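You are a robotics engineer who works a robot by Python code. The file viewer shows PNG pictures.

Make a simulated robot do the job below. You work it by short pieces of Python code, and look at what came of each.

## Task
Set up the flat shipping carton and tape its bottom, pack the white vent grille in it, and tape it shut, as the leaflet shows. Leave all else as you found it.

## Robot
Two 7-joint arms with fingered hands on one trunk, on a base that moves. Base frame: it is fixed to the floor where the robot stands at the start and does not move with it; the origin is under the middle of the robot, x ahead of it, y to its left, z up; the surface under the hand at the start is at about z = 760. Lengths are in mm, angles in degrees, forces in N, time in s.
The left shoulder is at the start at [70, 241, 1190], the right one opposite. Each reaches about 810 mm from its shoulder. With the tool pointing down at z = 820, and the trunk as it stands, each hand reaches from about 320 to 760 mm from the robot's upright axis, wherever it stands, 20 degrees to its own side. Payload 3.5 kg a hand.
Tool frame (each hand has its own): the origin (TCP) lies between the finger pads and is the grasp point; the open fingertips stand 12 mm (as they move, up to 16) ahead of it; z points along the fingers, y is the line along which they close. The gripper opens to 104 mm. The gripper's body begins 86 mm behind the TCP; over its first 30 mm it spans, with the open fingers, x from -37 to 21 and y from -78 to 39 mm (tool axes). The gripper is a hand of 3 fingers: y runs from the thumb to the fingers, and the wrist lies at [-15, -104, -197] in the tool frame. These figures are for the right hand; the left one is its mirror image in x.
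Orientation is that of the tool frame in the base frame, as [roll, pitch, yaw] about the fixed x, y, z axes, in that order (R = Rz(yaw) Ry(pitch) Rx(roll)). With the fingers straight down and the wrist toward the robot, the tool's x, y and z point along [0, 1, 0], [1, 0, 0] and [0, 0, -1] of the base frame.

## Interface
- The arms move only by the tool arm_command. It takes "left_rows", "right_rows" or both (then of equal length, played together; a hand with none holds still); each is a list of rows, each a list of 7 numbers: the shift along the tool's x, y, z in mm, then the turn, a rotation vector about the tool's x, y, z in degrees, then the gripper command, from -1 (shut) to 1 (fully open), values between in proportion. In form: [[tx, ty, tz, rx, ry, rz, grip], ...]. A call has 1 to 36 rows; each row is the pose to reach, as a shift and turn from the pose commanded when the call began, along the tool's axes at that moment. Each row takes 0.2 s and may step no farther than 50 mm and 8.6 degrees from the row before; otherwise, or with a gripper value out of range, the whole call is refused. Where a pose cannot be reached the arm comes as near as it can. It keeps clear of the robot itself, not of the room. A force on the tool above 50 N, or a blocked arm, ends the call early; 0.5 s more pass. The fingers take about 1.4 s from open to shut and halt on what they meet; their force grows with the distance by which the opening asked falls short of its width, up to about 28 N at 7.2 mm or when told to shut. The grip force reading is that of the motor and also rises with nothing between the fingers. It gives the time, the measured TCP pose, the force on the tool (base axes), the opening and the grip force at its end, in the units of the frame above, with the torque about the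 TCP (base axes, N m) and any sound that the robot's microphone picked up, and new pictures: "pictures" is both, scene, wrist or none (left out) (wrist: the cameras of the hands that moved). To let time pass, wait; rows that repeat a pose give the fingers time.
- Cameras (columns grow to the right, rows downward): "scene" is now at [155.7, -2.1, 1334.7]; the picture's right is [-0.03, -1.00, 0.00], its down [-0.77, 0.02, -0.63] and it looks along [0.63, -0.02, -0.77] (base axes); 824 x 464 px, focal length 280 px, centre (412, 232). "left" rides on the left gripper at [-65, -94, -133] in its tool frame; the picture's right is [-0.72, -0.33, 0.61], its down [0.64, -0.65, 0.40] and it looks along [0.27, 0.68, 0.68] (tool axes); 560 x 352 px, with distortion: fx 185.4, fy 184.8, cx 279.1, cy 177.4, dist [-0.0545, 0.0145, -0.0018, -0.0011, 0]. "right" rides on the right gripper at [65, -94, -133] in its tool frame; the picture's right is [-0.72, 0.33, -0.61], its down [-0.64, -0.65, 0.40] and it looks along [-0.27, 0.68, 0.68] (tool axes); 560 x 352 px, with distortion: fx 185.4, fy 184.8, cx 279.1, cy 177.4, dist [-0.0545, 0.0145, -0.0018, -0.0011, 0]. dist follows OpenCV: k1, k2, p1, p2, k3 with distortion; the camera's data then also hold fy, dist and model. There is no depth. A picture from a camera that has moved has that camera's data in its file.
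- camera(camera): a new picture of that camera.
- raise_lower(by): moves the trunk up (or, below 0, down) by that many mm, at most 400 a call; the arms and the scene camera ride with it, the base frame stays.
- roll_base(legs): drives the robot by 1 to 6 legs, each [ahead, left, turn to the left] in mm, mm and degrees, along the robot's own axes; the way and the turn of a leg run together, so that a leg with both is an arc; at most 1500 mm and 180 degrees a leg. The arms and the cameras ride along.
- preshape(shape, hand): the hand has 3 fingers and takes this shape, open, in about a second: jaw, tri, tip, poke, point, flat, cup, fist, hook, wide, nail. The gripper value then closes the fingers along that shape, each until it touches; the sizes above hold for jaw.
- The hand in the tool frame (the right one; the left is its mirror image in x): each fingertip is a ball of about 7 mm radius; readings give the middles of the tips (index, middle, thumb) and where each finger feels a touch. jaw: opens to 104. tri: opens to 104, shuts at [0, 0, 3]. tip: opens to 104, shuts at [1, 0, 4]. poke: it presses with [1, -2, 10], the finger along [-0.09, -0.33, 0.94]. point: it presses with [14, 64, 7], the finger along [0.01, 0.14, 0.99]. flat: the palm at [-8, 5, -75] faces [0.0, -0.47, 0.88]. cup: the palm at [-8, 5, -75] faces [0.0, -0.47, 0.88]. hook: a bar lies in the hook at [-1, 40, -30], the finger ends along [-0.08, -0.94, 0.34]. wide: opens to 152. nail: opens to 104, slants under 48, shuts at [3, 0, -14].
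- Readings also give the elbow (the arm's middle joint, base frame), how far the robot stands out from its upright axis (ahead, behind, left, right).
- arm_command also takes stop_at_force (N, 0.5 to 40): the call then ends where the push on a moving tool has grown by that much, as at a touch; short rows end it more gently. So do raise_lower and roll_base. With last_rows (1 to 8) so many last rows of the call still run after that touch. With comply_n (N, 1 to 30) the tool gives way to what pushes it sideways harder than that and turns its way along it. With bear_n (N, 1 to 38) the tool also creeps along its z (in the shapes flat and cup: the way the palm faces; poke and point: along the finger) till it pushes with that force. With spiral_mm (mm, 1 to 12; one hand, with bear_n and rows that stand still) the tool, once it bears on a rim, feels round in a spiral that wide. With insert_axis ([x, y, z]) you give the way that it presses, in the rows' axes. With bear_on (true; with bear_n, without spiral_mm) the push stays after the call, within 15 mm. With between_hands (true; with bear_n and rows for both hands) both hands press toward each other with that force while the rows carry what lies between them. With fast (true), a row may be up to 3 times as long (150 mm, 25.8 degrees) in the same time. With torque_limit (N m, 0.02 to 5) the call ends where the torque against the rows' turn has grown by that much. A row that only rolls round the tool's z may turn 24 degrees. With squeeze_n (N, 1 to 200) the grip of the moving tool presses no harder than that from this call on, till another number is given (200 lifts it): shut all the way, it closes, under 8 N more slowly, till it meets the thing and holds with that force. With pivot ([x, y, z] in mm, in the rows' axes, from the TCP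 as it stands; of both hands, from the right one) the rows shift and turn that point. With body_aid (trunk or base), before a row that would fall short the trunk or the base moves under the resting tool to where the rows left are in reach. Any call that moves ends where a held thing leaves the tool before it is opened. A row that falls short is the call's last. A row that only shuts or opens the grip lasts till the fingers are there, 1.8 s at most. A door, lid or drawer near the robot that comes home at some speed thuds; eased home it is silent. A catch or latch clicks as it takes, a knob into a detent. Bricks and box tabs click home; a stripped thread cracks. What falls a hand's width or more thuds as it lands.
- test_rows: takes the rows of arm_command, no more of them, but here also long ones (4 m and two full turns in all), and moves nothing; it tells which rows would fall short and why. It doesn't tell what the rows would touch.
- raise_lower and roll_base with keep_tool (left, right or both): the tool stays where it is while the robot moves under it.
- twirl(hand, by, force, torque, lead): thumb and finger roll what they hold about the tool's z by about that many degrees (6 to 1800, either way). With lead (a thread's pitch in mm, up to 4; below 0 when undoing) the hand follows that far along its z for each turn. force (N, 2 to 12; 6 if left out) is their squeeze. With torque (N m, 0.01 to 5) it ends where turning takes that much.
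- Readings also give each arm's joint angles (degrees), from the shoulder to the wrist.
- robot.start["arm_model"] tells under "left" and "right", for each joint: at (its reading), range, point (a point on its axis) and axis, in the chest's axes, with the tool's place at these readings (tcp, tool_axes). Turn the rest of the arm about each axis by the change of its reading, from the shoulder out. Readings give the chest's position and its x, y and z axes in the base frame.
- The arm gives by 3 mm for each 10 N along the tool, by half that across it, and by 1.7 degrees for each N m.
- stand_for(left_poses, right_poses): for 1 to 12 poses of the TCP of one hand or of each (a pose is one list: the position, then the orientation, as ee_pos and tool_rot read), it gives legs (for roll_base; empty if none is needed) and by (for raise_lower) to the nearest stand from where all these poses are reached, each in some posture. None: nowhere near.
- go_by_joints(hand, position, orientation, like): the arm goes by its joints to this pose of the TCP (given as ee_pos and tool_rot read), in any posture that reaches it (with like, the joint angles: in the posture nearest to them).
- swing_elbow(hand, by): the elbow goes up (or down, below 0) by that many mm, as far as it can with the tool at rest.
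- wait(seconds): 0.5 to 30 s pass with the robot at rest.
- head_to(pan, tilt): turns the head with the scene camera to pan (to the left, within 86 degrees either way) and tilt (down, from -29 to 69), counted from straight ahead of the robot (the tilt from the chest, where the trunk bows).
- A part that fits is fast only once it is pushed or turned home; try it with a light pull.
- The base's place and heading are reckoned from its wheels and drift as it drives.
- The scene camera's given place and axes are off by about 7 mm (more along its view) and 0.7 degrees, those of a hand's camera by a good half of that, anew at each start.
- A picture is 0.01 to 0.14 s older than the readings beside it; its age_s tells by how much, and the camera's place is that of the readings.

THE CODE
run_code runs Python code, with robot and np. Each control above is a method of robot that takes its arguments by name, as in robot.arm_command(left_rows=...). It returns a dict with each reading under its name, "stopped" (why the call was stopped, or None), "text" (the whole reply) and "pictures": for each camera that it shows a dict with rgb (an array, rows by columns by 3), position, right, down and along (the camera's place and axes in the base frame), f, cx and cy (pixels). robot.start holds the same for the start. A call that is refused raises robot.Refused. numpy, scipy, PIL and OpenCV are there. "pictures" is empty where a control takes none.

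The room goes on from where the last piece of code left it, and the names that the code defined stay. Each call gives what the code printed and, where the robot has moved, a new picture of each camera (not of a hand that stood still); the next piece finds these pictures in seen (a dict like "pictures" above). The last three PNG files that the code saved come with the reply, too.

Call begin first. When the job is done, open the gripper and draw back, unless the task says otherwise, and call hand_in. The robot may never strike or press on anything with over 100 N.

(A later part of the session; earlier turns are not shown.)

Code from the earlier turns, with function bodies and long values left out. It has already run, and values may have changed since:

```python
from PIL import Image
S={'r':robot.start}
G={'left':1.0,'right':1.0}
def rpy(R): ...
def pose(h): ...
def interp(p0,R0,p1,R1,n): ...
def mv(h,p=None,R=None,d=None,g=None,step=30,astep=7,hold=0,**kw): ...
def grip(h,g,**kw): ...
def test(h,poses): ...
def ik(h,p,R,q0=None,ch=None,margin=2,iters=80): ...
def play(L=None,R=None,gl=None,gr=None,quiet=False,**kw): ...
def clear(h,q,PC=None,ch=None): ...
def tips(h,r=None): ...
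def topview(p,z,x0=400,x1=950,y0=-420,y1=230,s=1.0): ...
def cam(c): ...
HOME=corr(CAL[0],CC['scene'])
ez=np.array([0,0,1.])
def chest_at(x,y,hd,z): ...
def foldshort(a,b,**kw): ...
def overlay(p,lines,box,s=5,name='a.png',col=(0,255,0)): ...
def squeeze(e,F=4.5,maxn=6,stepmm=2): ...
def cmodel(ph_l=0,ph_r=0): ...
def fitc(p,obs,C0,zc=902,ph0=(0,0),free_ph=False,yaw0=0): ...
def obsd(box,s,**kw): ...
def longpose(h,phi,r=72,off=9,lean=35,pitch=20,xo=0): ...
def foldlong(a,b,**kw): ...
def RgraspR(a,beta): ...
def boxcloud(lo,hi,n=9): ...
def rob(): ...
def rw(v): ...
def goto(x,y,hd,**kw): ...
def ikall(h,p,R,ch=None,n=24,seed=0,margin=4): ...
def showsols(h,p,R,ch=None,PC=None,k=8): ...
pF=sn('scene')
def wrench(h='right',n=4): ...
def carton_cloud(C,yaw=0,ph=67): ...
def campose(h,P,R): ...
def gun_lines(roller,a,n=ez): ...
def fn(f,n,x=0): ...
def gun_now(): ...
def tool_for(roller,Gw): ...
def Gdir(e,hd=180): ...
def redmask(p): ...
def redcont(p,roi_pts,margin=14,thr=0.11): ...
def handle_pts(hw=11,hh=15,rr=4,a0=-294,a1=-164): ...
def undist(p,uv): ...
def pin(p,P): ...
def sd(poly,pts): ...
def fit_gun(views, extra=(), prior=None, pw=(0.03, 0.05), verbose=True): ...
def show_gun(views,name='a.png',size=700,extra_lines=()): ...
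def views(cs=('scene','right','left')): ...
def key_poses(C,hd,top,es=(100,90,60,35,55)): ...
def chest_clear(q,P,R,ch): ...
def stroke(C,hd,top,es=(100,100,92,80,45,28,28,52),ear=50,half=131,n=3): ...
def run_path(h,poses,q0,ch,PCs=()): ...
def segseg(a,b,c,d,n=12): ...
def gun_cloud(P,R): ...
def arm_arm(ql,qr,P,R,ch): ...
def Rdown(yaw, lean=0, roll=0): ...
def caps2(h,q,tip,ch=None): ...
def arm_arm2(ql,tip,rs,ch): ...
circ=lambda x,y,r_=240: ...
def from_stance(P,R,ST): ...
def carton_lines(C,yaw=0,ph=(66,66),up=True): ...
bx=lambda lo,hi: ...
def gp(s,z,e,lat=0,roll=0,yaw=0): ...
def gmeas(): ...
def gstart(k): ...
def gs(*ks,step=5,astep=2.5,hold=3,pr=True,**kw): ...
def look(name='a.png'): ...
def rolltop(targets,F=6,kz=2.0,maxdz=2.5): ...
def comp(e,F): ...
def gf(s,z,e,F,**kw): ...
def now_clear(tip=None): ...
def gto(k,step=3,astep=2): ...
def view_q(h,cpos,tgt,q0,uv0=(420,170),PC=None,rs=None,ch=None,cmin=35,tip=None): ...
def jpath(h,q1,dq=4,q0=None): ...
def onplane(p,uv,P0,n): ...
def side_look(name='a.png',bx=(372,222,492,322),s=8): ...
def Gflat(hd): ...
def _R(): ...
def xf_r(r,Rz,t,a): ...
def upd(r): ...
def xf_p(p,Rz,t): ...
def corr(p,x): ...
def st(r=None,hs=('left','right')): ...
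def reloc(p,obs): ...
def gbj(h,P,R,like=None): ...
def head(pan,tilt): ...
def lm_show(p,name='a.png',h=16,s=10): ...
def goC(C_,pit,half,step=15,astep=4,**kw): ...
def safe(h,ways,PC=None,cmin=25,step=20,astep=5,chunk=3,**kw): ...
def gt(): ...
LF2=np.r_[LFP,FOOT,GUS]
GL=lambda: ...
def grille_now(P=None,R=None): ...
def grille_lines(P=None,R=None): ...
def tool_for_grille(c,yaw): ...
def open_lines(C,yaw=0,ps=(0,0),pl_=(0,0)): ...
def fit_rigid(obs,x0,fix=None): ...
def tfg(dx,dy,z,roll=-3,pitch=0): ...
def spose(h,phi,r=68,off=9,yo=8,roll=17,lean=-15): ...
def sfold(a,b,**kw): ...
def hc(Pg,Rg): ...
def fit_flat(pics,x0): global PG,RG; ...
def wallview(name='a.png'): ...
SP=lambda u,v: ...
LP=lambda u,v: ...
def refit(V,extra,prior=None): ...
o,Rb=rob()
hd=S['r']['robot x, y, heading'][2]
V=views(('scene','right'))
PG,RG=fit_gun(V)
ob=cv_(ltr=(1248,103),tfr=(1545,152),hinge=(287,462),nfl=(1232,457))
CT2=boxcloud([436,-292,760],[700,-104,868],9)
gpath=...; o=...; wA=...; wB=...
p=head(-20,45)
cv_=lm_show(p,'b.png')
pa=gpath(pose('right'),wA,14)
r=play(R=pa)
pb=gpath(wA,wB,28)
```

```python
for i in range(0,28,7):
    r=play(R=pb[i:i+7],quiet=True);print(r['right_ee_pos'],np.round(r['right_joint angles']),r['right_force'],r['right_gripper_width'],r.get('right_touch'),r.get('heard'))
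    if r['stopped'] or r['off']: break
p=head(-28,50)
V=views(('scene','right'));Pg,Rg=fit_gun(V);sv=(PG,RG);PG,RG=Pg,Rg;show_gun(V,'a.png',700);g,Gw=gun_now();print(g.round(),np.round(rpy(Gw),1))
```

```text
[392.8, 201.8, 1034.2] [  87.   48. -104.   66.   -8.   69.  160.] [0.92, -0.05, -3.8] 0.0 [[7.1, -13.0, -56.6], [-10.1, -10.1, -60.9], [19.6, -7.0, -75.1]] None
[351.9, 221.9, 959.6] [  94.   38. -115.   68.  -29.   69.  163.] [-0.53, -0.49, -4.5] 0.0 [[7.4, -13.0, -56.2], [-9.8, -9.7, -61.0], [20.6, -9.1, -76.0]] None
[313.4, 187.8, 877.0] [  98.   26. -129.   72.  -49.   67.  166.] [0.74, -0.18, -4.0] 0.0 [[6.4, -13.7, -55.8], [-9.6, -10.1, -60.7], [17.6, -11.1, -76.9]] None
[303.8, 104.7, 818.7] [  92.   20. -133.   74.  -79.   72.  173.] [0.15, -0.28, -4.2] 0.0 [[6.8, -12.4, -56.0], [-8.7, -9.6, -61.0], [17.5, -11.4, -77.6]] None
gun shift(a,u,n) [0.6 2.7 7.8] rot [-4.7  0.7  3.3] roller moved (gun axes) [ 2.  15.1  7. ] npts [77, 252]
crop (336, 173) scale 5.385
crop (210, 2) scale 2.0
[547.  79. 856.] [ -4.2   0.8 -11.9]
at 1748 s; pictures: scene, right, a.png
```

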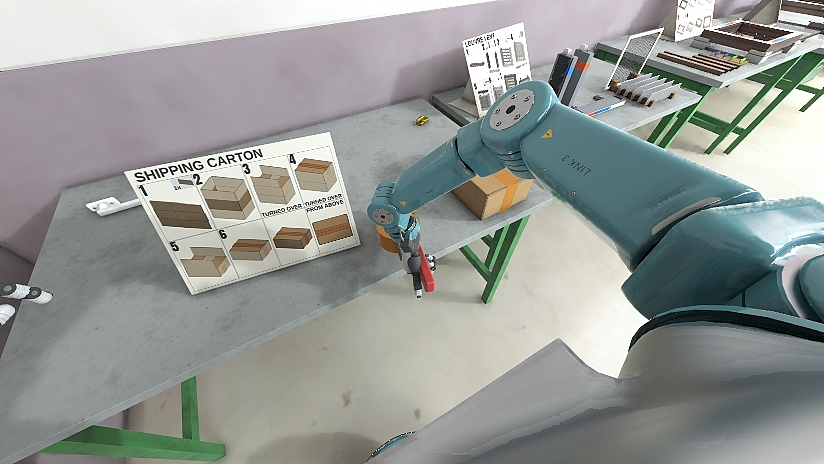

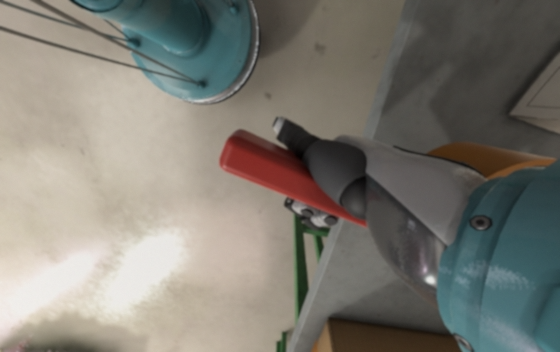

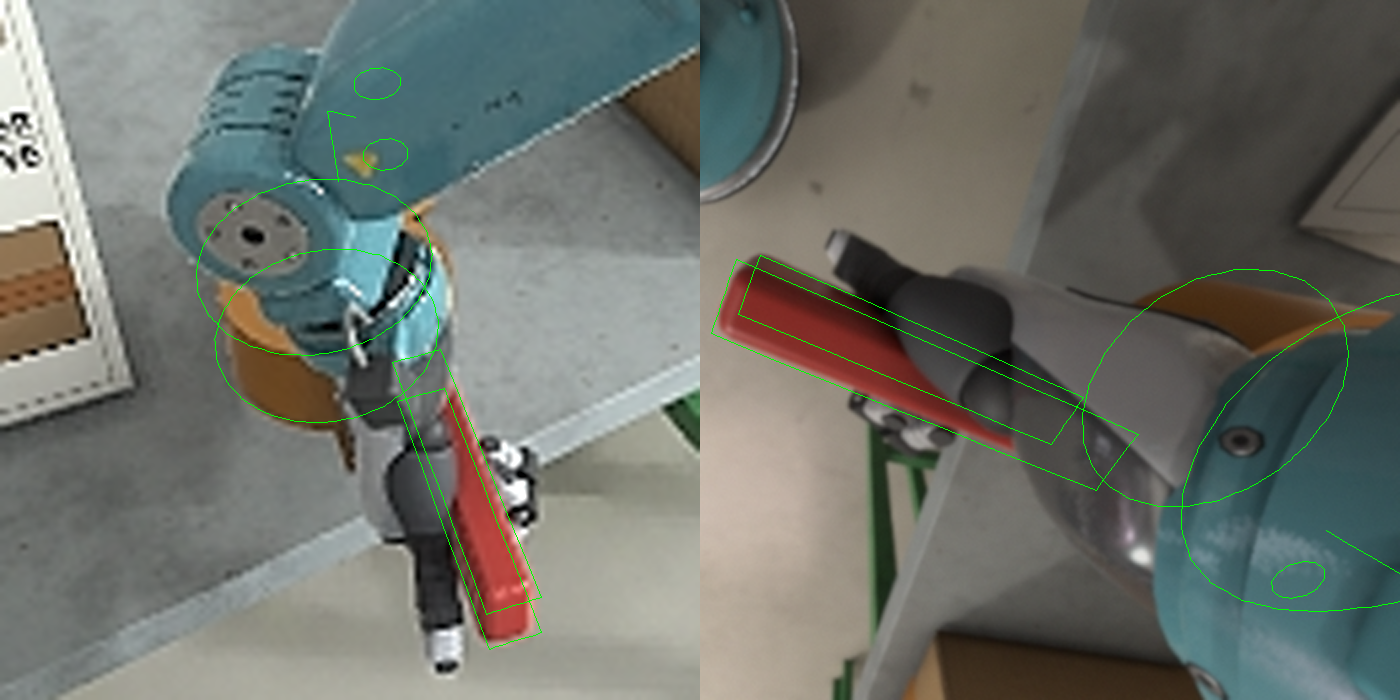

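```python
r=mv('right',d=[10,0,-35],step=7,hold=2)
for k in range(14):
    r=mv('right',d=[0,0,-5 if k<3 else -3],step=3,hold=3,quiet=True);print(r['right_ee_pos'],r['right_mean force'],r['right_wrist_torque'],round(r['right_joint angles'][6]))
    if r['right_mean force'][2]>-0.4 or r['off']: break
print(tips('right').round())
```

```text
R [313.5, 105.1, 785.3] [-117.6, -4.3, 146.79] F [0.2, -0.04, -3.88] T [-0.14, 0.5, -0.01] w 0.0 gf 28.0 q [84, 18, -129, 64, -82, 73, 168] touch [[6.8, -12.7, -55.6], [-9.3, -9.7, -61.3], [17.3, -11.4, -77.9]]
[313.9, 104.6, 779.6] [0.04, -0.07, -2.77] [-0.22, 0.25, -0.05] 168
[313.5, 104.3, 775.2] [-0.51, 0.11, -1.76] [-0.27, 0.05, 0.03] 168
[315.5, 104.4, 769.7] [-0.49, 0.35, -1.77] [-0.26, -0.06, 0.01] 168
[315.6, 104.9, 766.6] [-0.82, 0.25, -1.14] [-0.29, -0.13, -0.03] 168
[315.3, 106.4, 764.0] [-0.47, -0.09, -1.09] [-0.27, -0.15, -0.05] 168
[314.6, 107.0, 760.8] [-0.73, 0.16, -0.52] [-0.28, -0.23, -0.01] 168
[314.9, 104.3, 758.0] [-0.81, 0.33, -0.95] [-0.25, -0.31, 0.08] 167
[315.4, 106.1, 754.9] [-0.84, -0.73, 2.89] [-0.06, -0.43, 0.01] 166
[[334. 142. 792.]
 [352. 137. 791.]
 [305. 184. 735.]]
at 1759 s; pictures: scene, right
```

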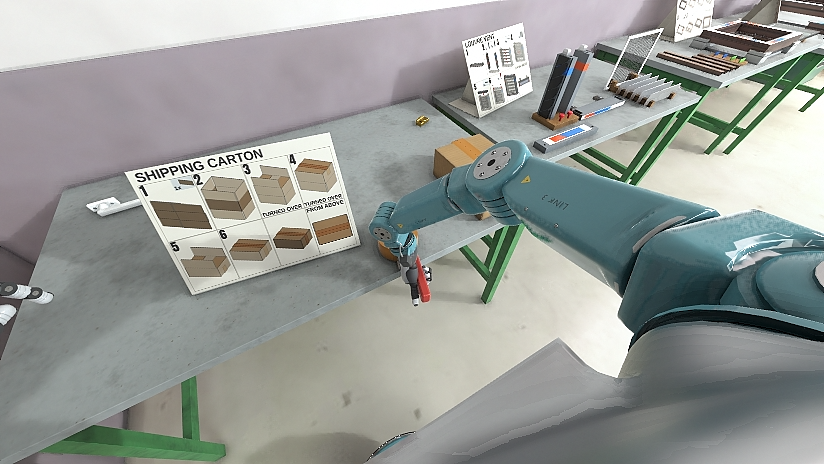

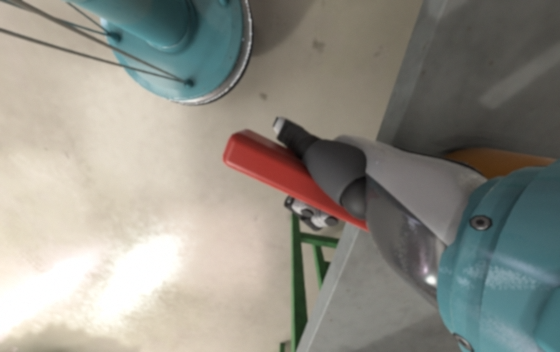

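```python
r=mv('right',d=[0,0,5],step=2,hold=2,quiet=True);print(r['right_mean force'])
for g in (-0.8,-0.6,-0.4,-0.2,0,0.3,0.6,1):
    r=mv('right',g=g,hold=1,quiet=True);print(g,r['right_gripper_width'],r['right_grip_force'],r.get('right_mean force',r['right_force']),r.get('right_touch'),r.get('heard'))
a2=Gflat(-13)[:,0];u2=np.cross(ez,a2)
r=mv('right',d=25*u2-12*a2+[0,0,2],step=5,stop_at_force=2.5)
if not r['stopped']: r=mv('right',d=40*u2-26*a2,step=8,stop_at_force=2.5)
p=cam('scene');pr=cam('right')
xg=fit_flat([p,pr],[555,72,-13]);g0=np.r_[xg[:2],788];a=Gflat(xg[2])[:,0]
i1=overlay(p,gun_lines(g0,a),(345,195,455,315),7,None);i2=overlay(pr,gun_lines(g0,a)[4:6],(220,110,440,350),3.5,None)
Image.fromarray(np.hstack([i1,i2])).save('a.png')
```

```text
[0.42, 0.13, -1.23]
-0.8 6.8 4.7 [0.19, -0.51, 0.92] [[7.6, 2.8, -48.2], [-8.3, 8.1, -52.1], [27.8, 3.8, -66.3]] None
-0.6 8.7 0.0 [0.3, -0.31, -0.28] [[8.5, 3.8, -46.7], None, [28.4, 1.2, -67.0]] None
-0.4 12.3 0.1 [-0.34, -1.3, 2.32] [[9.1, 9.6, -43.4], None, [28.0, 0.5, -66.6]] None
-0.2 15.9 0.1 [0.05, -0.46, -0.21] [[8.1, 6.1, -40.4], None, None] None
0 20.4 0.1 [0.44, -0.09, -0.57] [[7.8, 5.7, -35.8], None, None] None
0.3 26.0 0.0 [-0.12, -0.27, -0.76] None None
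0.6 31.9 0.1 [0.04, 0.22, -0.28] None None
1 39.9 0.1 [0.36, -0.18, -0.24] None None
R [310.0, 132.0, 761.6] [-117.1, -4.5, 146.79] F [-0.72, -0.52, -0.5] T [0.01, -0.01, 0.0] w 39.9 gf 0.0 q [78, 14, -124, 57, -85, 75, 169] touch None
R [292.7, 176.3, 761.3] [-117.1, -4.5, 146.79] F [-0.36, -0.26, -0.4] T [-0.03, -0.01, 0.0] w 39.9 gf 0.1 q [85, 4, -142, 60, -67, 66, 172] touch None
gun [551.2  60.  -13.9] [128, 342]
at 1771 s; pictures: scene, right, a.png
```

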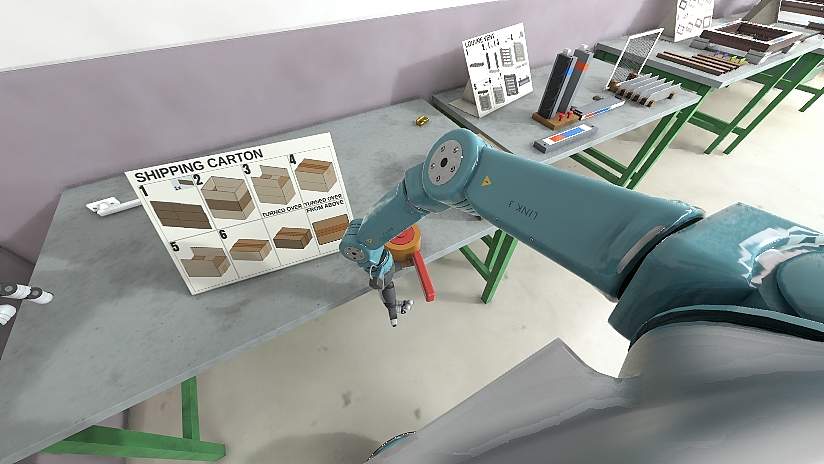

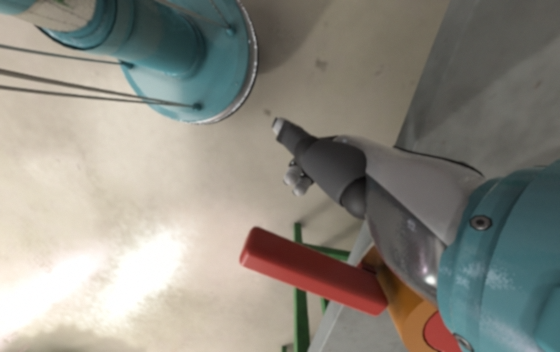

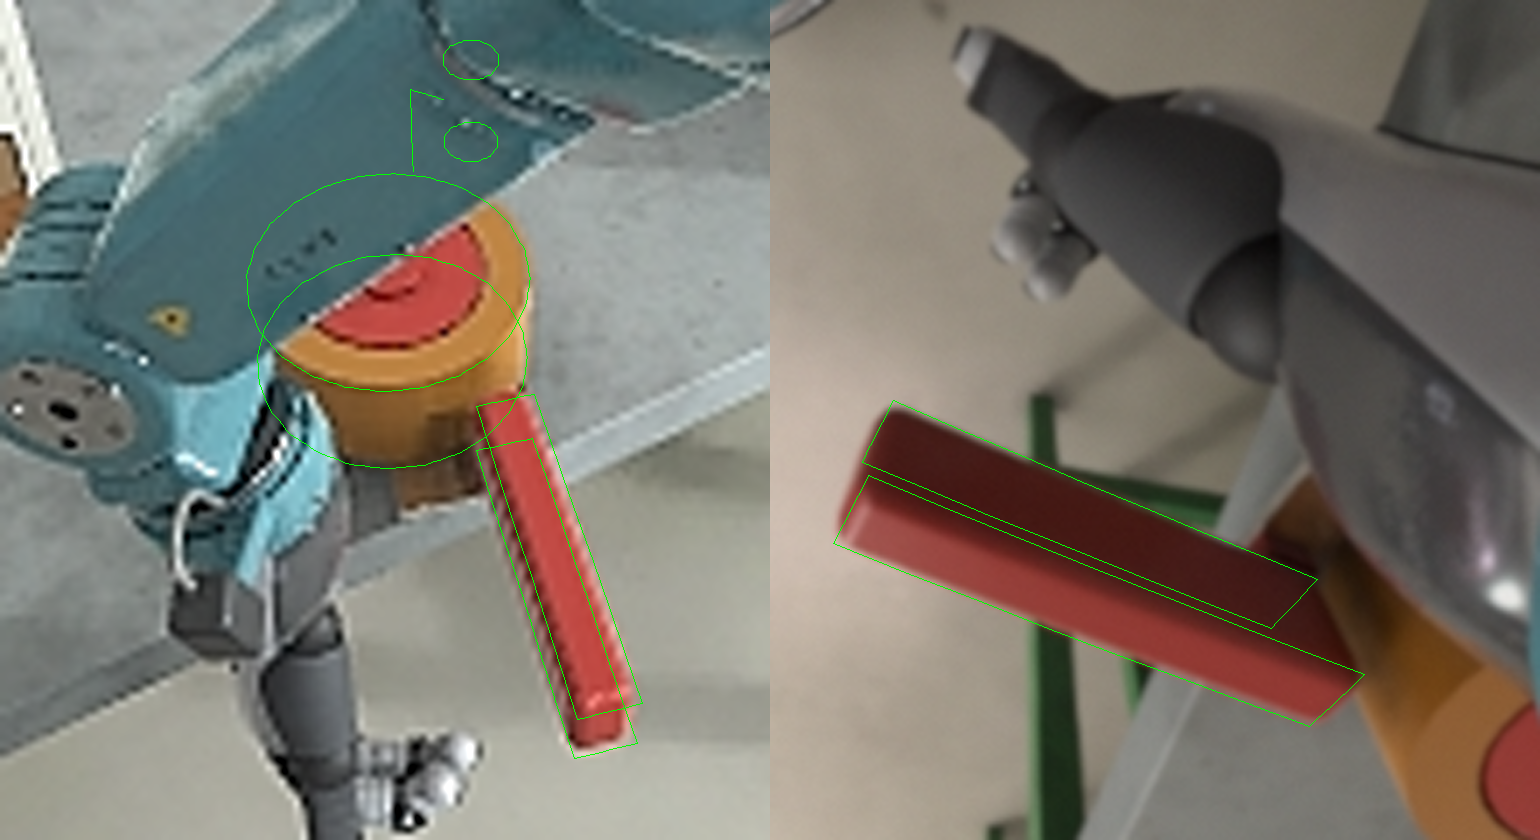

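```python
print(((tips('right')-g0)@Gflat(xg[2])).round())
r=upd(robot.raise_lower(by=130,stop_at_force=4));st(r,['right'])
r=mv('right',d=[-20,-30,60],step=15)
ga=Gflat(11.4)[:,0];gu=np.cross(ez,ga);GH=np.array([1165,133,790.])
Image.fromarray(topview(pF,815,x0=820,x1=1260,y0=20,y1=290,s=3)).save('a.png')
overlay(HOME,gun_lines(GH,ga),(290,130,400,230),9,'b.png');
PCr=np.r_[LF2,CT2]
for ST,cz in (((168,255,36.7),1200),((170,200,30),1200),((170,150,25),1200)):
    ch=chest_at(*ST,cz);print(ST);Pe=GH-266*ga+30*gu;Pe[2]=791;showsols('right',Pe,RgraspR(ga,12),ch,PCr,k=4)
```

```text
[[-278.   82.  -47.]
 [-263.   73.  -56.]
 [-307.  124.  -46.]]
R [290.4, 176.8, 891.3] [-117.3, -4.5, 146.89] F [-0.21, 0.07, 0.1] T [-0.0, 0.01, 0.01] w 39.9 gf 0.0 q [76, 4, -133, 49, -74, 73, 167] touch None
R [272.0, 147.6, 951.4] [-117.3, -4.6, 146.79] F [0.26, 0.25, -0.2] T [-0.0, 0.01, -0.01] w 39.9 gf 0.2 q [94, 8, -147, 74, -63, 64, 173] touch None
(168, 255, 36.7)
   q [  52.   35.   41.   30.   29.  -91. -121.] elbow [ 626.   63. 1044.] marg 24 (103, 'upper') (103, 'upper')
   q [  49.   51.  -24.   30.   95.  -76. -112.] elbow [ 625.   12. 1065.] marg 28 (155, 'upper') (144, 'cam')
   q [  56.   56.  -56.   30.  122.  -69. -115.] elbow [ 631.    4. 1085.] marg 28 (165, 'upper') (144, 'cam')
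   q [  83.   53. -142.   30.   13.   62.   48.] elbow [ 652.   27. 1127.] marg 5 (158, 'upper') (144, 'cam')
(170, 200, 30)
   q [  65.   26.   33.   17.   24.  -81. -118.] elbow [ 627.   19. 1074.] marg 15 (150, 'upper') (144, 'cam')
   q [  64.   34.  -28.   17.   84.  -73. -113.] elbow [ 628.    3. 1078.] marg 15 (165, 'upper') (144, 'cam')
   q [  68.   37.  -58.   17.  112.  -69. -113.] elbow [ 630.   -0. 1084.] marg 15 (170, 'fore') (144, 'cam')
   q [  79.   37. -133.   18.    3.   64.   58.] elbow [ 637.    4. 1100.] marg 14 (169, 'upper') (144, 'cam')
(170, 150, 25)
at 1782 s; pictures: scene, right, left, a.png, b.png
```

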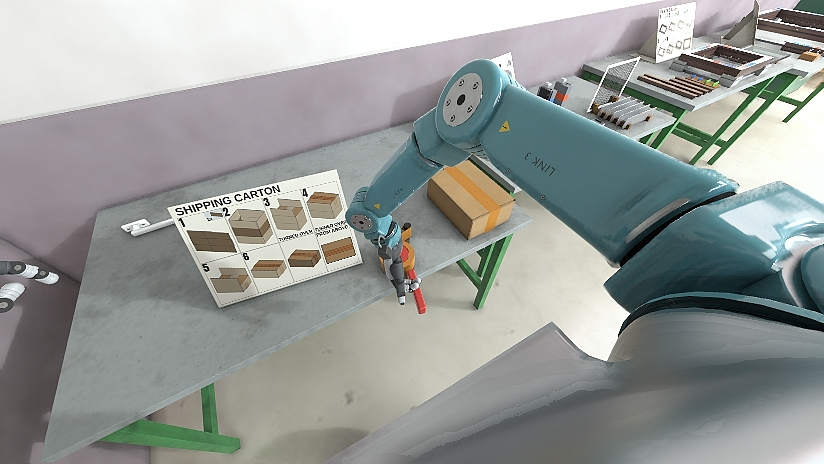

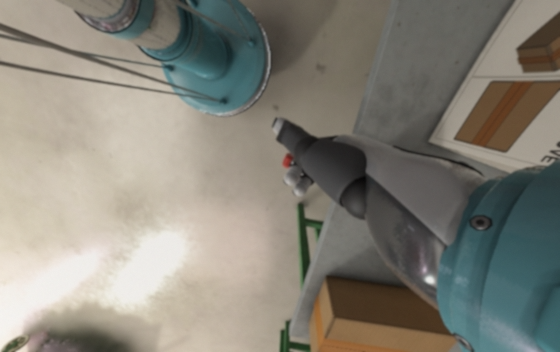

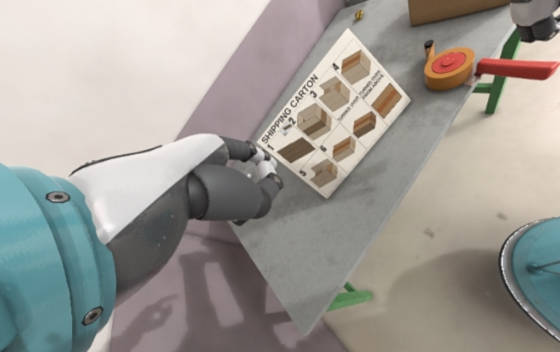

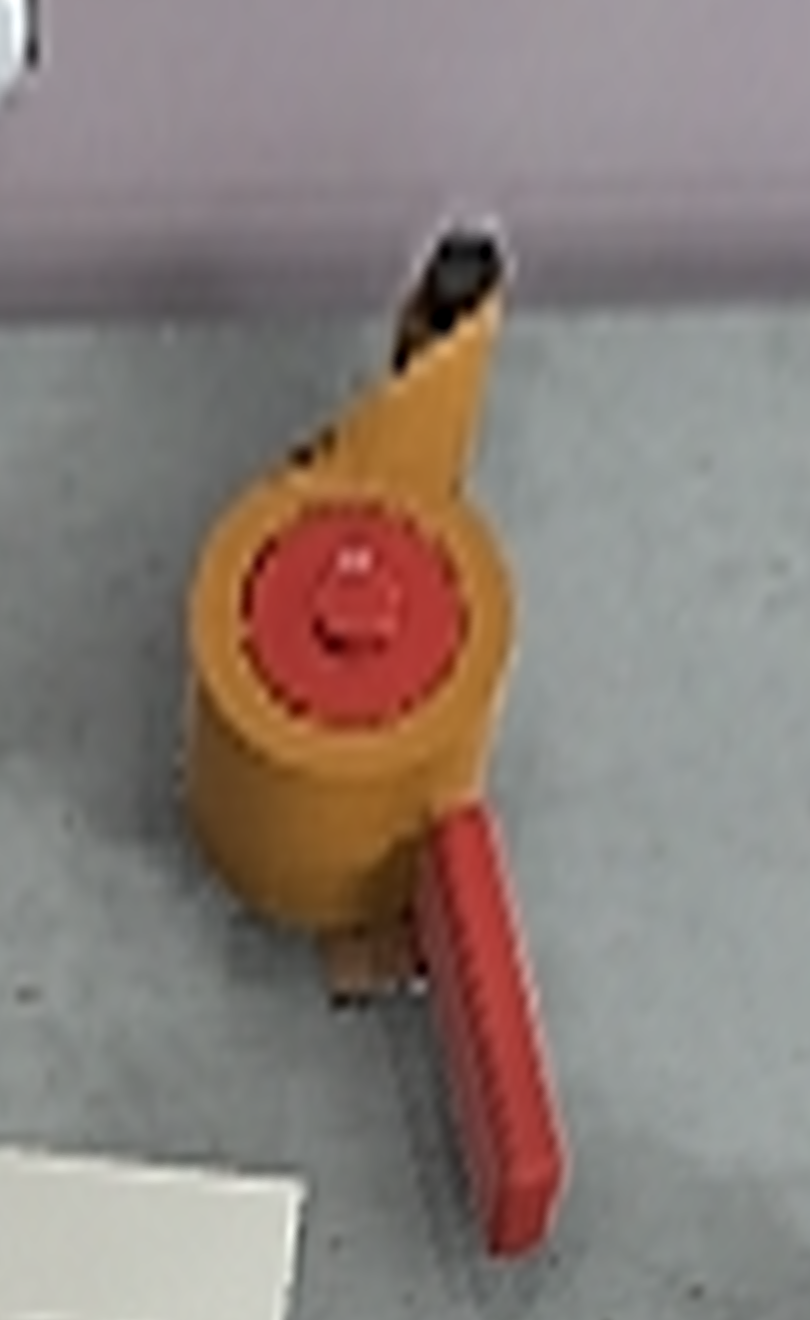

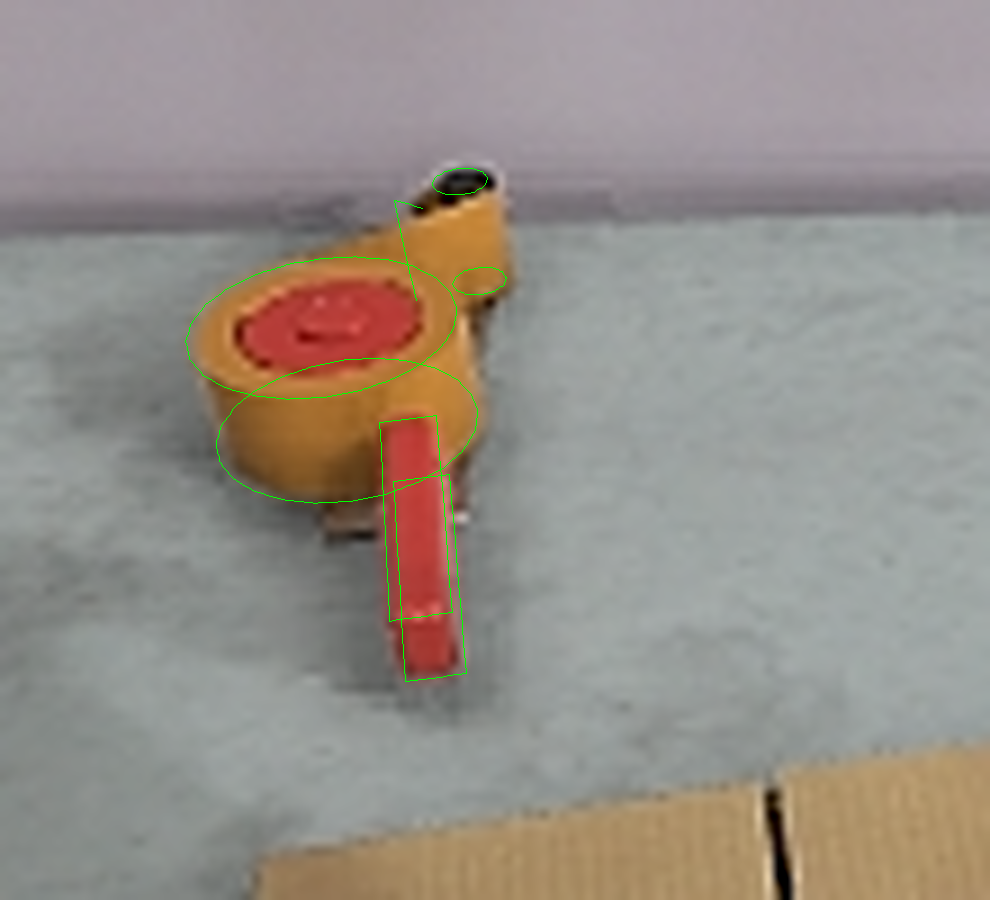

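```python
r=goto(-190,270,0)
r=upd(robot.preshape(shape='jaw',hand='right'));G['right']=1
ST1=(-130,255,36.7)
def pinch(g,hd,a_=-200,beta=6,z=792):
    a=Gflat(hd)[:,0];u=np.cross(ez,a);P=np.array([g[0],g[1],0.])+a_*a+30*u;P[2]=z;return P,RgraspR(a,beta)
ch=chest_at(*ST1,1200)
for g_,h_ in (((551,60),-13.9),((640,45),-3),((760,50),0)):
    print(g_);showsols('right',*pinch(g_,h_),ch,PCr,k=3)
Pp,Rp=pinch((551,60),-13.9);Pa,Ra=from_stance(Pp+[0,0,160+110],Rp,ST1);print(Pa,pose('right')[0]);s=showsols('right',Pa,Ra,k=5)
```

```text
base [-189.2, 272.5, -0.41] None chest [-173.8, 270.1, 1361.6]
(551, 60)
   q [  11.   -7.   57.  120.   32. -111.  -85.] elbow [ 89. 138. 897.] marg 4 (134, 'fing') (134, 'fing')
   q [ 105.   98. -143.  120.   61.  -15.   -9.] elbow [ 232. -150. 1171.] marg 4 (134, 'fing') (134, 'fing')
   q [-29. 104. -24. 120. 131.  10. -67.] elbow [ 292.  -99. 1231.] marg 24 (134, 'fing') (134, 'fing')
(640, 45)
   q [  15.   14.   53.   95.   43. -110.  -91.] elbow [172.  59. 916.] marg 5 (106, 'fing') (94, 'wr')
   q [ 109.   93. -143.   95.  137.  -28.  -91.] elbow [ 256. -134. 1175.] marg 4 (106, 'fing') (95, 'wr')
   q [ -46.  115.  -17.   95. -136.  -28. -158.] elbow [ 326.  -50. 1247.] marg 14 (106, 'fing') (94, 'wr')
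(760, 50)
   q [  42.   27.   54.   54.   24. -102. -108.] elbow [292.  72. 994.] marg 13 (80, 'fing') (78, 'cam')
   q [ 30.  65. -29.  54. -68.  64.  88.] elbow [ 291.  -64. 1076.] marg 51 (80, 'fing') (78, 'cam')
   q [  94.   67. -142.   54.    1.   48.   61.] elbow [ 337.  -35. 1166.] marg 5 (80, 'fing') (79, 'cam')
[ 133.61 -119.66 1062.  ] [183.2  35.2 951.3]
   q [   2.   17.   40.  127.   52. -111.  -49.] elbow [-134.  -74. 1077.] marg 4 (526, 'fing') 
   q [-23.  47.  32. 127.  71. -77. -31.] elbow [-216. -200. 1172.] marg 17 (526, 'fing') 
   q [ 100.  104. -118.  127.   81.  -37.  -19.] elbow [-204. -269. 1341.] marg 17 (526, 'fing') 
   q [ 42. 103. -70. 127.  84. -23. -16.] elbow [-176. -270. 1400.] marg 17 (526, 'fing') 
   q [ -9. 118. -35. 127. -44.  -0. 123.] elbow [-109. -244. 1482.] marg 17 (526, 'fing')
at 1785 s; pictures: scene, right, left
```

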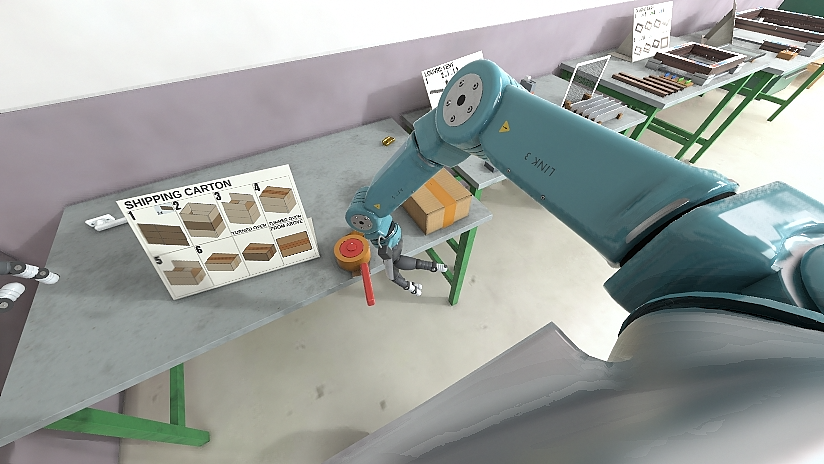

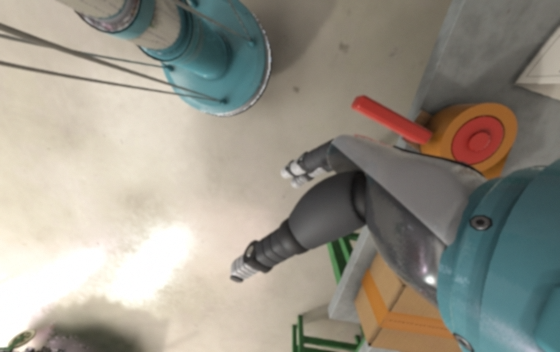

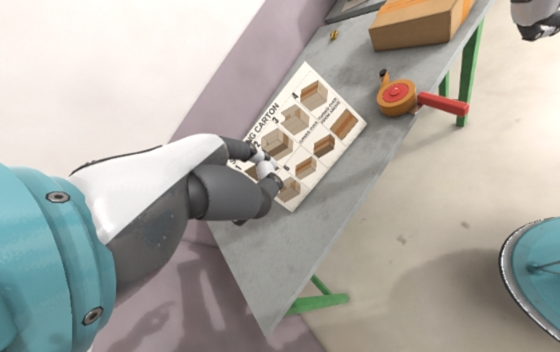

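```python
ST1=(-200,260,36.7)
Pa,Ra=from_stance(Pp+[0,0,160+110],Rp,ST1)
q,e=ik('right',Pa,Ra,[25,70,-30,105,80,-55,-45]);print(q.round(),e)
r=gbj('right',Pa,Ra,like=q);st(r,['right']);print(r['right_elbow'])
r=goto(*ST1);r=upd(robot.raise_lower(by=1200-r['chest position'][2]));st(r)
p=head(-40,42);cv_=lm_show(p,'b.png')
```

```text
[  5. 101. -32. 111. 112. -23. -41.] 0.2176806908904132
R [185.2, -165.8, 1062.8] [-179.7, 5.9, 129.09] F [0.61, 0.61, -1.4] T [-0.03, -0.0, -0.02] w 102.7 gf 0.1 q [4, 101, -32, 111, 113, -24, -42] touch None
[-133.6, -267.5, 1406.2]
base [-197.5, 256.5, 36.99] None chest [-187.0, 267.5, 1360.1]
L [-43.2, 784.8, 1027.2] [-180.0, 0.0, 107.19] F [-0.15, -0.33, 0.8] T [-0.02, 0.05, 0.0] w 95.8 gf 0.0 q [38, 78, -20, 126, 74, -71, 22] touch None
R [364.6, 136.8, 902.3] [-179.8, 5.9, 166.39] F [0.56, -0.31, -0.3] T [-0.04, 0.01, -0.02] w 102.7 gf 0.1 q [29, 104, -54, 116, 113, -21, -44] touch None
at 1795 s; pictures: scene, right, left, b.png
```

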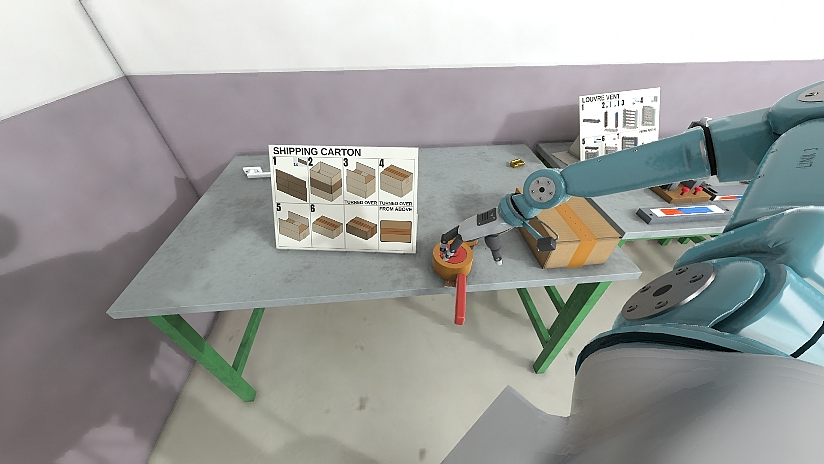

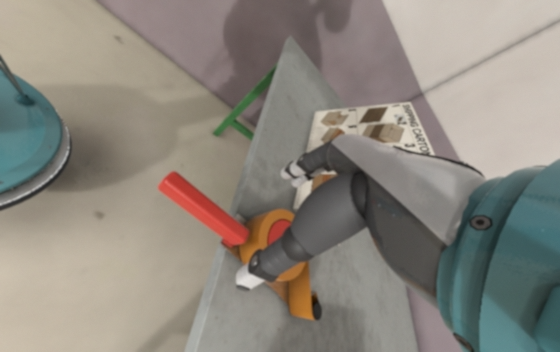

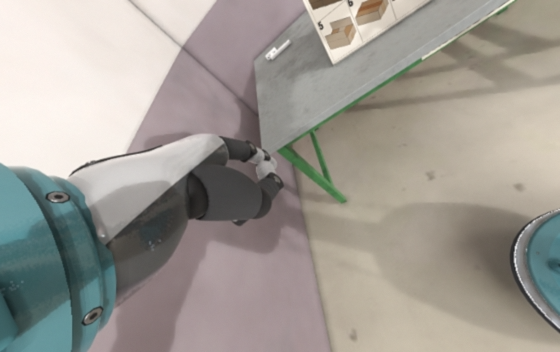

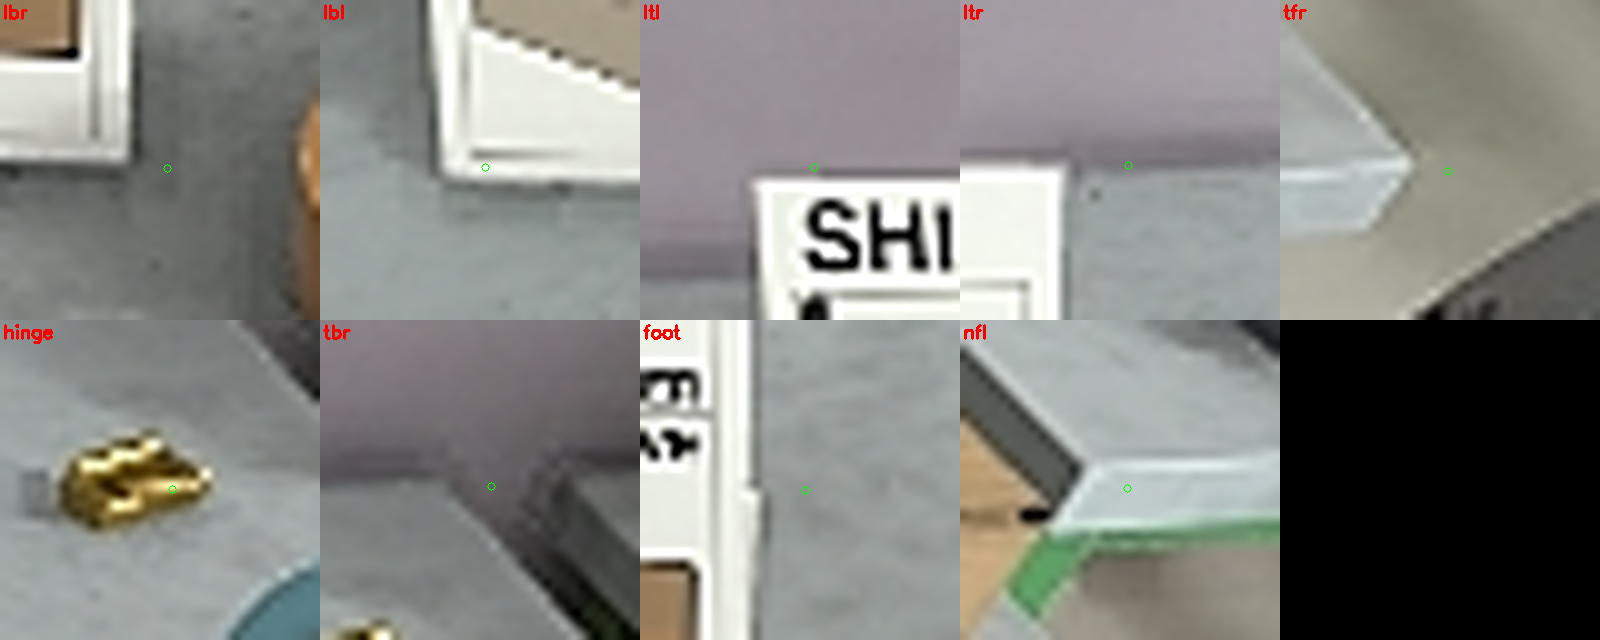

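```python
p=reloc(p,cv_(lbr=(130,163),lbl=(443,178),ltl=(755,180),ltr=(1066,168),tfr=(1413,160),hinge=(132,483),tbr=(443,482),foot=(762,490),nfl=(1088,464)))
pr=cam('right');xg=fit_flat([p,pr],[553,60,-13.9]);g0=np.r_[xg[:2],788];a=Gflat(xg[2])[:,0]
Pp,Rp=pinch(xg[:2],xg[2],-205)
r=mv('right',Pp+[0,0,50],Rp,g=0.2,step=10,astep=3)
r=mv('right',Pp,Rp,step=6,stop_at_force=3,hold=2);print(((tips('right')-g0)@Gflat(xg[2])).round(1))
p=cam('scene');pr=cam('right')
i1=overlay(p,gun_lines(g0,a),(400,215,510,335),7,None);i2=overlay(pr,gun_lines(g0,a)[4:6],(150,60,430,352),840/292,None)
Image.fromarray(np.hstack([i1,i2[:840]])).save('a.png')
```

```text
drift [-2.02 -5.35 -0.66] res [-0.   0.9 -0.3  0.4  0.4 -0.3  1.5 -0.  -1.4 -0.4 -0.2  0.2  0.6  0.1
  0.5  0.3 -1.   1.2]
base now [-196.6, 253.4, 36.23]
gun [553.2  59.1 -14.2] [141, 203]
R [360.9, 137.2, 841.7] [-179.8, 5.9, 165.74] F [-0.27, 0.46, 0.1] T [0.01, -0.01, -0.01] w 62.6 gf 0.0 q [23, 95, -53, 112, 99, -17, -36] touch None
R [360.7, 139.6, 792.2] [-179.8, 5.9, 165.74] F [-0.46, -0.45, -0.07] T [0.0, -0.02, 0.02] w 62.6 gf 0.0 q [20, 88, -55, 105, 96, -15, -38] touch None
[[-211.4   69.3   -0.6]
 [-194.8   69.1    0.9]
 [-205.7   -7.9    1.1]]
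at 1800 s; pictures: scene, right, a.png
```

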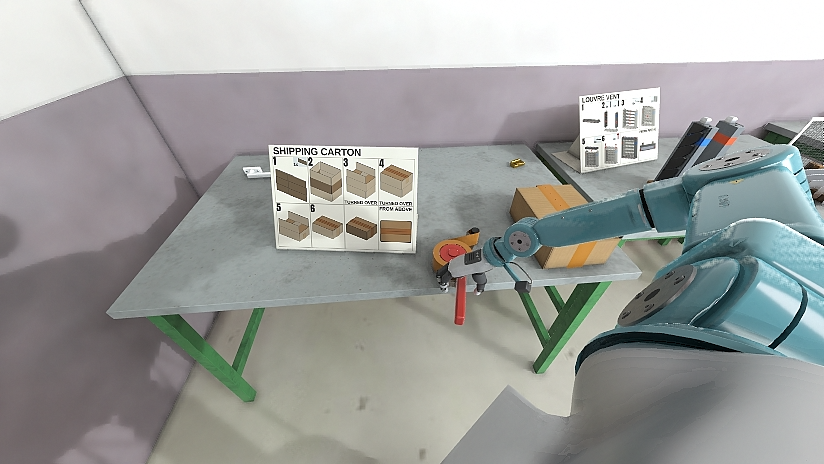

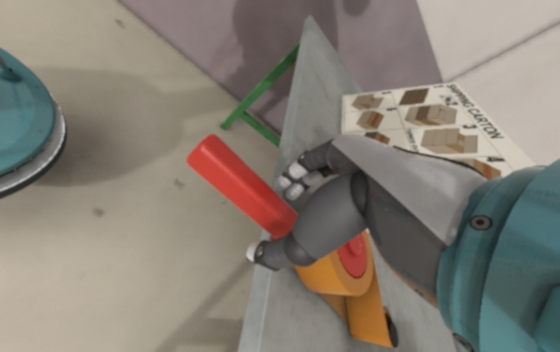

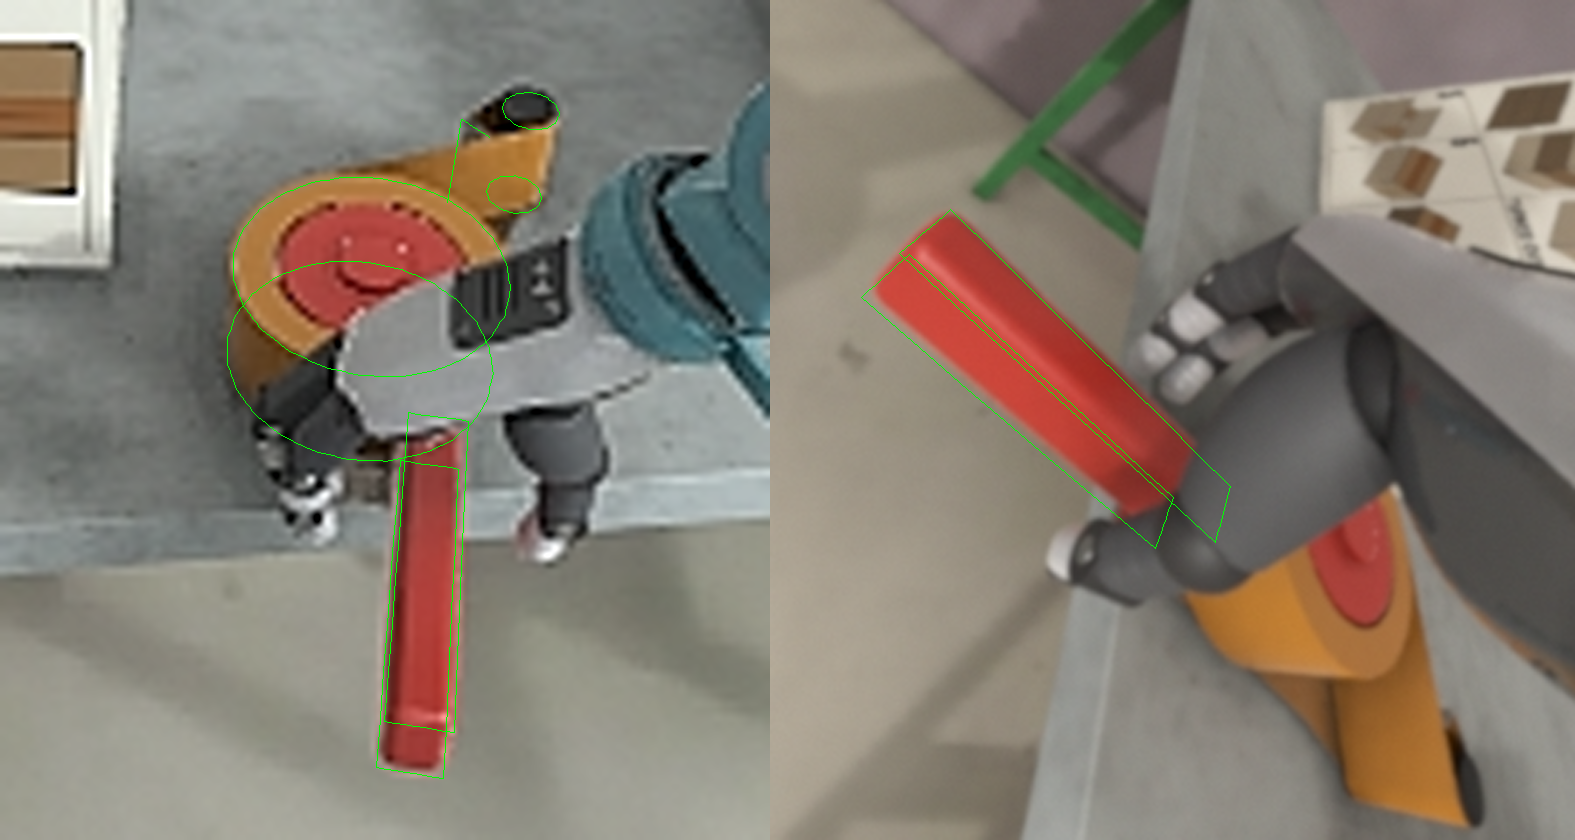

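```python
r=grip('right',-1,n=3);print(r['right_fingertips'])
for g_,h_ in (((605,45),-10),((680,38),-4),((760,38),0)):
    r=mv('right',*pinch(g_,h_,-205),step=7,astep=1.5,stop_at_force=8)
    if r['stopped']: break
p=cam('scene');pr=cam('right');xg=fit_flat([p,pr],[*g_,h_]);g0=np.r_[xg[:2],788];a=Gflat(xg[2])[:,0]
overlay(p,gun_lines(g0,a),(400,160,530,290),7,'a.png');print(clear('right',r['right_joint angles'],PCr),r['right_elbow'])
```

```text
R [360.6, 139.8, 791.7] [-179.7, 5.8, 165.74] F [-0.15, 0.03, -0.08] T [-0.01, 0.02, 0.06] w 14.6 gf 28.3 q [20, 88, -55, 105, 96, -15, -38] touch [[-0.5, 9.0, 2.7], [-11.0, 9.6, 2.8], [-2.8, -12.4, 2.8]]
[[0.8, 13.0, 3.5], [-13.1, 14.3, 2.1], [-2.1, -17.3, 2.9]]
R [411.2, 109.0, 793.2] [179.5, 6.2, 170.04] F [0.87, 0.23, 0.5] T [0.05, -0.0, -0.07] w 13.3 gf 28.4 q [20, 84, -48, 90, 126, -27, -75] touch [[9.9, 7.9, 4.6], [-11.9, 10.7, 3.8], [1.2, -12.3, 3.0]]
R [476.1, 83.4, 793.0] [-179.8, 6.1, 175.94] F [-1.92, -0.7, 1.5] T [0.07, -0.02, 0.01] w 12.8 gf 28.4 q [33, 73, -47, 64, 125, -50, -89] touch [[9.5, 7.8, 3.6], [-10.9, 8.0, 3.0], [3.0, -14.1, 2.7]]
OFF right [-22.2   5.3  -0.1] 1.1
R [532.8, 73.3, 791.9] [180.0, 6.1, 178.94] F [-2.95, -0.55, 3.9] T [0.01, -0.01, 0.04] w 13.3 gf 27.8 q [60, 52, -48, 14, 114, -74, -110] touch [[7.3, 7.8, 2.8], [-11.3, 8.9, 3.2], [1.2, -14.2, 2.8]]
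   right hand out of reach, approached as far as the arm can : row 10 (row 10: the arm is stretched; short by 7.0 mm and 0.0 degrees)
gun [740.3  28.8  -2.6] [104, 296]
(74, 'cam') [271.2, 24.8, 1088.3]
at 1811 s; pictures: scene, right, a.png
```

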